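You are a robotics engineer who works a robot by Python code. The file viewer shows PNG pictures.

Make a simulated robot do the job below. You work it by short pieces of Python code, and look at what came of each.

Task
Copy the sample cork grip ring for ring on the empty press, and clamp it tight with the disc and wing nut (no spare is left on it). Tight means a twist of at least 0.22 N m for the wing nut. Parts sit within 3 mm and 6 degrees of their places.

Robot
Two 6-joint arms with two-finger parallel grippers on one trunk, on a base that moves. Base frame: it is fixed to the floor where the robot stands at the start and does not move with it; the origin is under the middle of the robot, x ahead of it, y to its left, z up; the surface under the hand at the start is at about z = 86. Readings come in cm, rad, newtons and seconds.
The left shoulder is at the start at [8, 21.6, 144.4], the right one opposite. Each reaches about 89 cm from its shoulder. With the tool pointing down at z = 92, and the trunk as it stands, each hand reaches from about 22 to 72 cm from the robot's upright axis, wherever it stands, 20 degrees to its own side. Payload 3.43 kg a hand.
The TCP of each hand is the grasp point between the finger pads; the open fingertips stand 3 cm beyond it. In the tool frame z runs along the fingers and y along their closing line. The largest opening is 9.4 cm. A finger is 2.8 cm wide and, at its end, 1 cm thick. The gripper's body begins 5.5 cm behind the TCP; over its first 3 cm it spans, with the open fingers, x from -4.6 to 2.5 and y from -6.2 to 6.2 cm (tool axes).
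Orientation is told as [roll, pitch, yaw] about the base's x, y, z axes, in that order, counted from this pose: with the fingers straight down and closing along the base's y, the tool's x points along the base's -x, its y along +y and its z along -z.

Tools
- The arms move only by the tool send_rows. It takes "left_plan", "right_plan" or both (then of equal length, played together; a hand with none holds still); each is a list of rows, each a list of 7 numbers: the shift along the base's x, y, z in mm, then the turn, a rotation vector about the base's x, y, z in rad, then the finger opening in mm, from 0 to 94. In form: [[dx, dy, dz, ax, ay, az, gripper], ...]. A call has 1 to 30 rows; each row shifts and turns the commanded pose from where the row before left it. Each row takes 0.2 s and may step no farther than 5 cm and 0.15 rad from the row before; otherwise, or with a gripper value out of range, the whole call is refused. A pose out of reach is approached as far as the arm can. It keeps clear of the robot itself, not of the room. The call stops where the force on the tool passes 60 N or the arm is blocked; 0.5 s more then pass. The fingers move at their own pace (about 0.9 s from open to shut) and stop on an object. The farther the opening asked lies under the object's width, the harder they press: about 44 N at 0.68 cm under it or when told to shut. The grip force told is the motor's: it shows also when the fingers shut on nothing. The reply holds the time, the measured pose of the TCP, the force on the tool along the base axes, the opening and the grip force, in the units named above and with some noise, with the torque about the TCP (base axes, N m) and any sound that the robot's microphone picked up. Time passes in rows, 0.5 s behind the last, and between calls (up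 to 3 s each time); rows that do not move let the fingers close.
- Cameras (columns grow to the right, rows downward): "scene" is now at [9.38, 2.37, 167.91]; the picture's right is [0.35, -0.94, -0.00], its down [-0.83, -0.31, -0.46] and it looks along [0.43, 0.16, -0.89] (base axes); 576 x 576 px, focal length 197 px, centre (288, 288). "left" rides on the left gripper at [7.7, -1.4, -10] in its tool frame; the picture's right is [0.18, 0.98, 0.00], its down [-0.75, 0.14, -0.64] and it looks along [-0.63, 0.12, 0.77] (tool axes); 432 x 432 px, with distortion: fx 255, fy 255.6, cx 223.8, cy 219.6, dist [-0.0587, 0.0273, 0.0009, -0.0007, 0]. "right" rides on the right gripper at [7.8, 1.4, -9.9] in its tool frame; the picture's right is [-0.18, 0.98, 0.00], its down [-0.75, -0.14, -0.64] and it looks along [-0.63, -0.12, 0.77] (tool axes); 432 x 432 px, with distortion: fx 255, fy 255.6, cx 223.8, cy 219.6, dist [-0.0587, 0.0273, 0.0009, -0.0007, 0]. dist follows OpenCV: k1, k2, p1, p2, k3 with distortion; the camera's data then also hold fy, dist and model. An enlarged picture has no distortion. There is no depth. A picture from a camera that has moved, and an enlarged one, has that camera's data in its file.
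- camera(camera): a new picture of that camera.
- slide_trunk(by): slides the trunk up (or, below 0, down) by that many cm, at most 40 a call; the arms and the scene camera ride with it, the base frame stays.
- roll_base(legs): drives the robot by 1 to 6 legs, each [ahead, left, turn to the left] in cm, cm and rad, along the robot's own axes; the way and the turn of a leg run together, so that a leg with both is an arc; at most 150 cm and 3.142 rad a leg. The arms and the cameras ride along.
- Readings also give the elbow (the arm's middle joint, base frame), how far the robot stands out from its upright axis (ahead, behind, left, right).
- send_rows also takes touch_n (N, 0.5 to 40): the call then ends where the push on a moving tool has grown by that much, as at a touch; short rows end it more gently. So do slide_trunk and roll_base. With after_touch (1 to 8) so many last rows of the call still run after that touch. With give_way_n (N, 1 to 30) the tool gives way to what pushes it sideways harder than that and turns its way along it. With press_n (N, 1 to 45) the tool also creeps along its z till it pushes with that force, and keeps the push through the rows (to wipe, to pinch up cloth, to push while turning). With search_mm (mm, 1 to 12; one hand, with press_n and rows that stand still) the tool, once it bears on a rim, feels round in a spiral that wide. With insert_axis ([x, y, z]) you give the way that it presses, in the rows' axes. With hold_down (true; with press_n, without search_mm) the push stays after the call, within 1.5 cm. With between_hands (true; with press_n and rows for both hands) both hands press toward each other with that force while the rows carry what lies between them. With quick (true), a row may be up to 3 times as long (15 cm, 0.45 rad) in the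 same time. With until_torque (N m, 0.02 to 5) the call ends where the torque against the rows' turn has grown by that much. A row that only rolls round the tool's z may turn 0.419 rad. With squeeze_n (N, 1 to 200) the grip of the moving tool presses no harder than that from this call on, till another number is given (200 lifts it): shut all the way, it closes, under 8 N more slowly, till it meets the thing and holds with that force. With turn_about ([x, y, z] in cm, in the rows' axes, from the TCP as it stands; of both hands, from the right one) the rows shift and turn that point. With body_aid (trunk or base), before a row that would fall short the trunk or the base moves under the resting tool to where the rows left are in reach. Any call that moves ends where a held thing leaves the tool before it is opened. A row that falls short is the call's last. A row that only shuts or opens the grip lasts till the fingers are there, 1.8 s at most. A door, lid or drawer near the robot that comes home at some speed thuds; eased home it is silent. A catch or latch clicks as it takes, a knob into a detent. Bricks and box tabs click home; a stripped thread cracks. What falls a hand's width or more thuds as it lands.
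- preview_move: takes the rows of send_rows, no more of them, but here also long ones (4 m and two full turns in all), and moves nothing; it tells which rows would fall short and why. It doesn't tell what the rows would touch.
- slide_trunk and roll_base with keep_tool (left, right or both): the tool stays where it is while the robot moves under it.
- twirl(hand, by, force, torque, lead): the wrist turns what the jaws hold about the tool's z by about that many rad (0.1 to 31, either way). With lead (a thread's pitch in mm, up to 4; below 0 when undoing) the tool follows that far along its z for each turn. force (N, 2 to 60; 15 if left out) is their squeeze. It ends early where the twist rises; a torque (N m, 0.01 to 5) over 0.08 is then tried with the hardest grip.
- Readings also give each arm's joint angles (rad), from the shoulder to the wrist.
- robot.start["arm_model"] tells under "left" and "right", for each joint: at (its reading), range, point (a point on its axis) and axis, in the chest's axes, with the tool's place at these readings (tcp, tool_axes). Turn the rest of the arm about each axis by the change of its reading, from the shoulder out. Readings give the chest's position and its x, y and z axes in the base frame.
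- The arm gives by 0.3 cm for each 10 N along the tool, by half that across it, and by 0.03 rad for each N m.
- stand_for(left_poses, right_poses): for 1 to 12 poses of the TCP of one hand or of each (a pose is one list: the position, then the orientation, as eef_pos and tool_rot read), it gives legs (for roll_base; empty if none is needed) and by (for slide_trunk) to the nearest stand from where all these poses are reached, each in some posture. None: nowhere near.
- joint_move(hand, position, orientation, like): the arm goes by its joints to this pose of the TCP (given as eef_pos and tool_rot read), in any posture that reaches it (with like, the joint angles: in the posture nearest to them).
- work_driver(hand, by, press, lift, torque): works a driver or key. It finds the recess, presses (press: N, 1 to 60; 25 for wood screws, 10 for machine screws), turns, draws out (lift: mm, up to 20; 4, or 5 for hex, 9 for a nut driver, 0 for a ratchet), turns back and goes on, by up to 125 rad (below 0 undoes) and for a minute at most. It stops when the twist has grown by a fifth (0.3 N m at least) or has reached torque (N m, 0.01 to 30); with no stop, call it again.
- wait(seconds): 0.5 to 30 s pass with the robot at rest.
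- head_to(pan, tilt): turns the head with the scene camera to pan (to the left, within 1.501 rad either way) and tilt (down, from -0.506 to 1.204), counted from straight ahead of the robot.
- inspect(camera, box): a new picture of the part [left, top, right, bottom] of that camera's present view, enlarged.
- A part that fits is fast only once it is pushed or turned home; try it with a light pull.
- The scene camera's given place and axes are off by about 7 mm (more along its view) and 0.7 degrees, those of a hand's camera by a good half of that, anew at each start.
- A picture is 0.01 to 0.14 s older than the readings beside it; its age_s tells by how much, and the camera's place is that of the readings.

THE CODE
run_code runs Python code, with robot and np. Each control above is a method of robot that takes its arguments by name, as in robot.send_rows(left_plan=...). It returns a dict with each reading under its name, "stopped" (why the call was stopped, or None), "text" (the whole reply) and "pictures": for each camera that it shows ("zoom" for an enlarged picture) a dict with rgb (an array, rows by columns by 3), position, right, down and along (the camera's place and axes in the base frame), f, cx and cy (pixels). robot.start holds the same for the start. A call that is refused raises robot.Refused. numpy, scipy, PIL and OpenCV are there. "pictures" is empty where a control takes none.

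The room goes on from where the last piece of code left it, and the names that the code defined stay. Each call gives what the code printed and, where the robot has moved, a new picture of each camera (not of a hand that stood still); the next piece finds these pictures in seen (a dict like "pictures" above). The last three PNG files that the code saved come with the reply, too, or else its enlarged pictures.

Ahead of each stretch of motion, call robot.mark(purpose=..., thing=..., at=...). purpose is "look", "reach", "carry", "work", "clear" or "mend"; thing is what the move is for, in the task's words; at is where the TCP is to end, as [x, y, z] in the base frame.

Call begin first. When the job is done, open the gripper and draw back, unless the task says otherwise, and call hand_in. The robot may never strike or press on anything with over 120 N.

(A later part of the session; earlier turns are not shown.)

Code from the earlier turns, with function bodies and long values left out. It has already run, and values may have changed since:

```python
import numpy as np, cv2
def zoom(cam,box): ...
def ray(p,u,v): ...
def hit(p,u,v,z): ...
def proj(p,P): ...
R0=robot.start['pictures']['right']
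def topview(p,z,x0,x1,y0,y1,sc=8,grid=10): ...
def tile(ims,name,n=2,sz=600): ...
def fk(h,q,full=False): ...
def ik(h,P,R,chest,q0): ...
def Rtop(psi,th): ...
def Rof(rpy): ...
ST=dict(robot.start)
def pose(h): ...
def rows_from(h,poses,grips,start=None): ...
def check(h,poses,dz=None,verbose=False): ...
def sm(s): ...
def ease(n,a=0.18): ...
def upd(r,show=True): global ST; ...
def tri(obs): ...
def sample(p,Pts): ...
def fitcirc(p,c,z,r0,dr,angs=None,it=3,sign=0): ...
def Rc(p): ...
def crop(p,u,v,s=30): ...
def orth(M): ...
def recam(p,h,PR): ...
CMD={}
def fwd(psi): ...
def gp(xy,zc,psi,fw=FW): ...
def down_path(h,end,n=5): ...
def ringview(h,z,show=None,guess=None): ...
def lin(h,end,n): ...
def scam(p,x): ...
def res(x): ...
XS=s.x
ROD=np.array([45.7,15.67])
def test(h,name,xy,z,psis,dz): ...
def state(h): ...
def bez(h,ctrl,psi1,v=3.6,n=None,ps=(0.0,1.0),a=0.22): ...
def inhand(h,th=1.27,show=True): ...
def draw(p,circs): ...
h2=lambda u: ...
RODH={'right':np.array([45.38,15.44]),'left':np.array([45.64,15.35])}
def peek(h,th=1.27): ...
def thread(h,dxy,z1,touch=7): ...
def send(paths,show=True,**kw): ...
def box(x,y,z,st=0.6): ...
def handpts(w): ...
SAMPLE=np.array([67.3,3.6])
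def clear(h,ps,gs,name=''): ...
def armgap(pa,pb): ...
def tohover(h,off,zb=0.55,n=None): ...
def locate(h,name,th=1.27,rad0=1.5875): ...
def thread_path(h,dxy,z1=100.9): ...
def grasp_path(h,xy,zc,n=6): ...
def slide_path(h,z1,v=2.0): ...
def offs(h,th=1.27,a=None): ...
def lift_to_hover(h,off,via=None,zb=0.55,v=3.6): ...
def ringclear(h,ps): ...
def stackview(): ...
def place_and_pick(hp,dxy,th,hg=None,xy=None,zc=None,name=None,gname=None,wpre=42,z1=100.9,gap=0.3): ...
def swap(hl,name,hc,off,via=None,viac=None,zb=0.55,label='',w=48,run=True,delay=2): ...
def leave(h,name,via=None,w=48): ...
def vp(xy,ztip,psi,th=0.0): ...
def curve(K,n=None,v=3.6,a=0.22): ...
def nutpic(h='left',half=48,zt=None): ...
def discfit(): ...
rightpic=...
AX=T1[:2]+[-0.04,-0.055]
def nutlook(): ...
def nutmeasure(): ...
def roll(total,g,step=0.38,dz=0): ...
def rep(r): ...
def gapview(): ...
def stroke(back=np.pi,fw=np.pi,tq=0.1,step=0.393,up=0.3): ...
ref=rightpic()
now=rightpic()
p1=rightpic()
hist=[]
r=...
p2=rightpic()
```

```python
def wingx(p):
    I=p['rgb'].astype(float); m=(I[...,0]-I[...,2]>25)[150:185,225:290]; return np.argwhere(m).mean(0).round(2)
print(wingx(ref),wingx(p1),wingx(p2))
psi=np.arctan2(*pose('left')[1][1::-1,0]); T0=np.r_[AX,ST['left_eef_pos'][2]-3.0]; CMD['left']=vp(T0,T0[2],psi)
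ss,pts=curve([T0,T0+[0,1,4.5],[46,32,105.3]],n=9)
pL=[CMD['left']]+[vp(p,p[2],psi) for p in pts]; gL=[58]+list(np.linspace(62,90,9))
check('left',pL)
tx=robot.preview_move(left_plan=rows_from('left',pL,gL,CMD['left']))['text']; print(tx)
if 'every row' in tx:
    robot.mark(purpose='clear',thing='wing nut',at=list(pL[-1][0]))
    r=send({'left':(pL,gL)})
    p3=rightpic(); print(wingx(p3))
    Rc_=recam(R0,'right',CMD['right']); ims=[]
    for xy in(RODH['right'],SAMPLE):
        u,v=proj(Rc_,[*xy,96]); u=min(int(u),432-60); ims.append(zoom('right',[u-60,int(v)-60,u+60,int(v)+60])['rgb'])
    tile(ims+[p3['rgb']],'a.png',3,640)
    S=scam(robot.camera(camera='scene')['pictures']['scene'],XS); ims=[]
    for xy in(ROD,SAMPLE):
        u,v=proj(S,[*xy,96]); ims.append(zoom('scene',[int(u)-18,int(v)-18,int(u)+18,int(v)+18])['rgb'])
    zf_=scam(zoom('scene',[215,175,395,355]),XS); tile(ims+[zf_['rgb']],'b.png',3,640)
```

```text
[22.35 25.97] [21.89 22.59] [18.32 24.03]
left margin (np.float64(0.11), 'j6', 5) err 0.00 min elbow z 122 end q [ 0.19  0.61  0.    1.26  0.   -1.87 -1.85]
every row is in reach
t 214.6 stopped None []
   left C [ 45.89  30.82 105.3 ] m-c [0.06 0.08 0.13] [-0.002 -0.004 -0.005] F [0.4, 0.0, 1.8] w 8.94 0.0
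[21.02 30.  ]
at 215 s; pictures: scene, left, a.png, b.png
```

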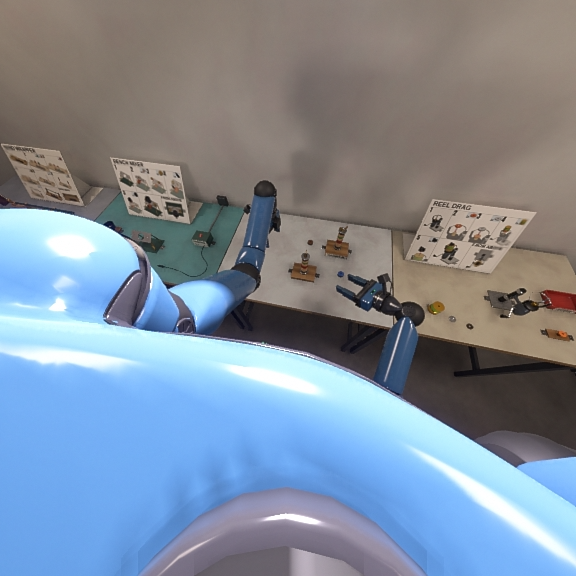

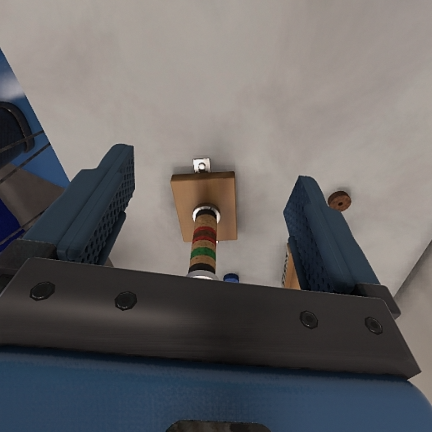

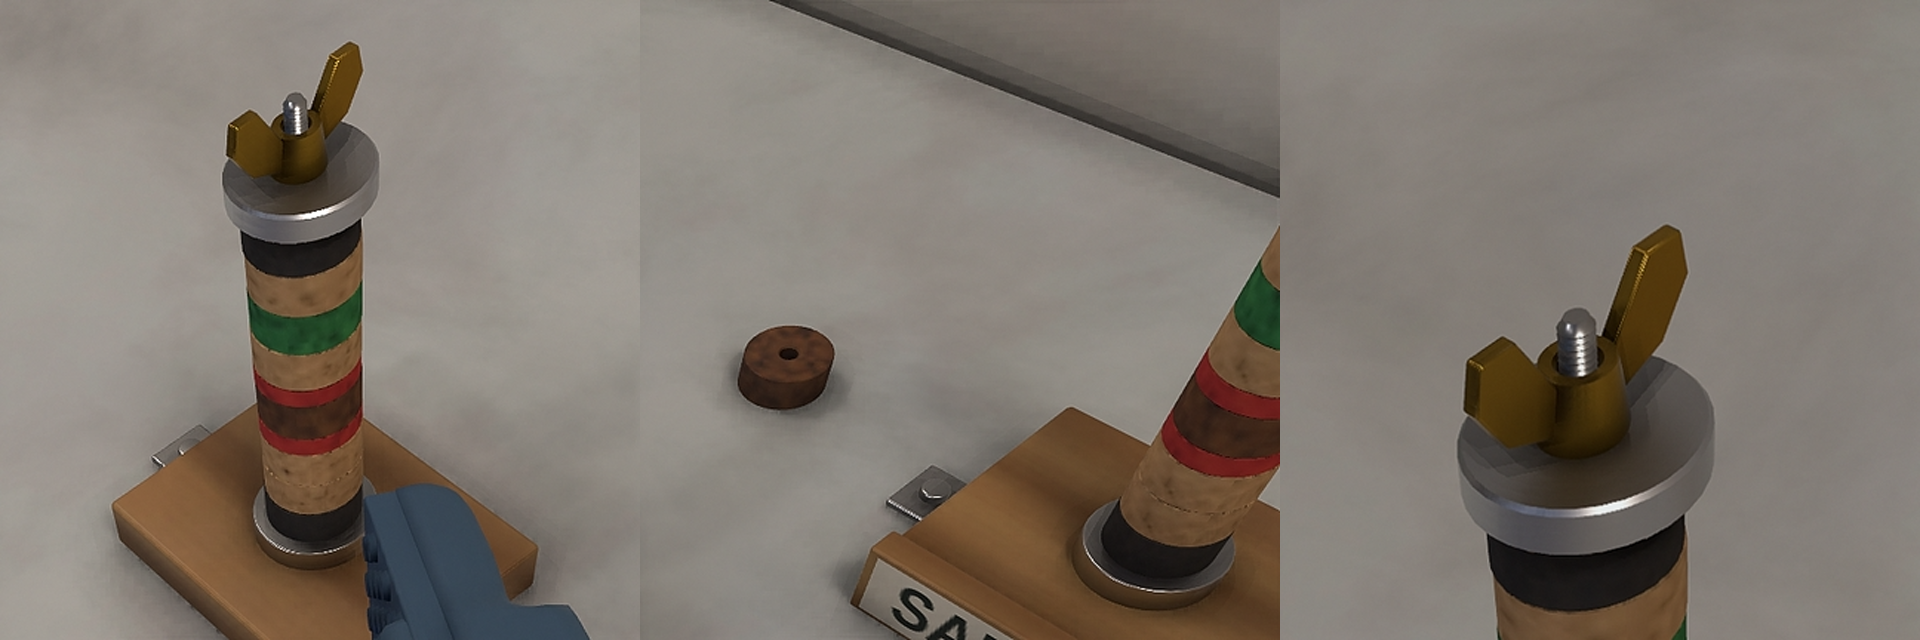

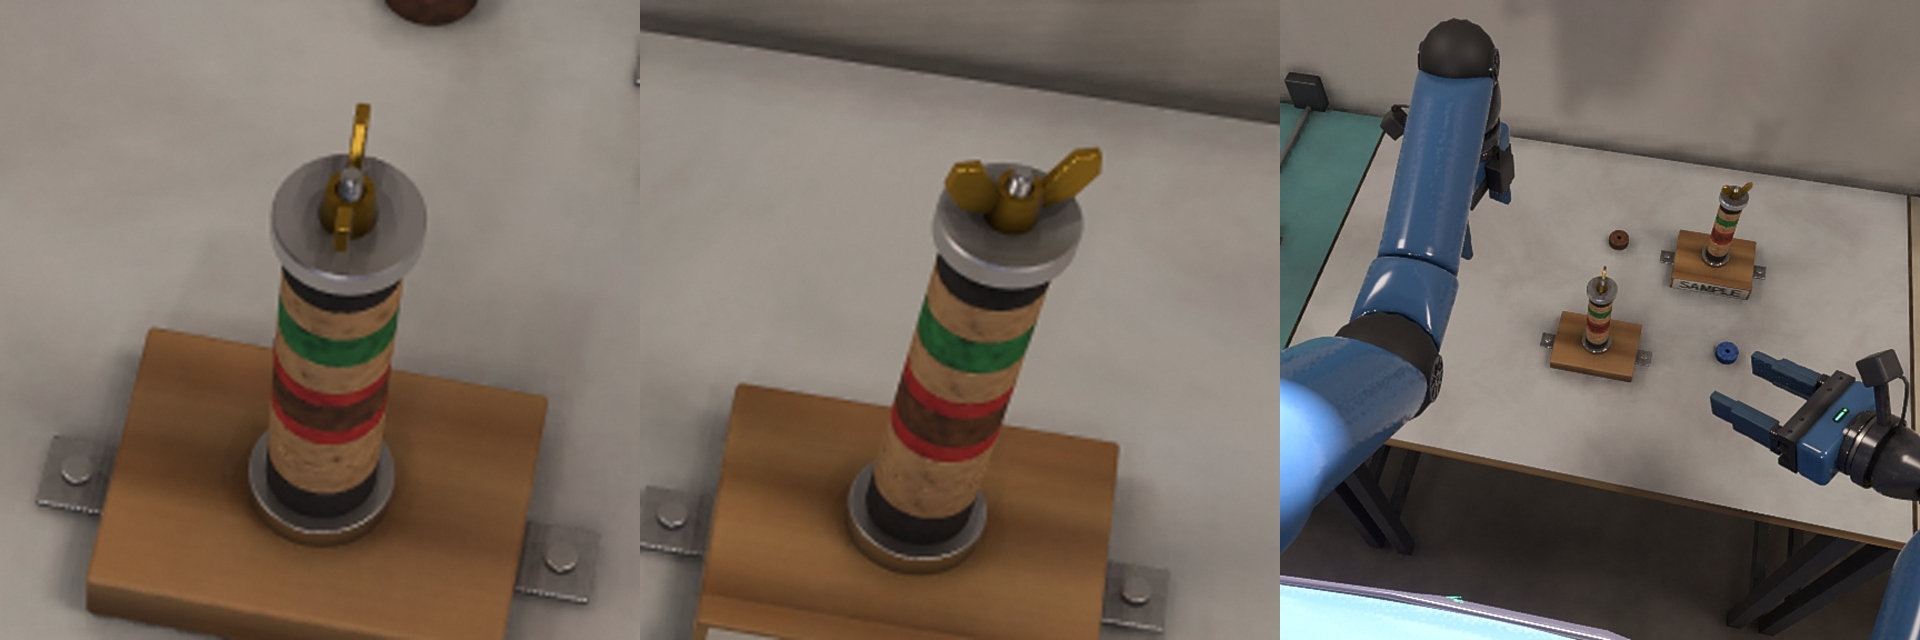

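Request:
hand_in()

```text
Handed in.
```

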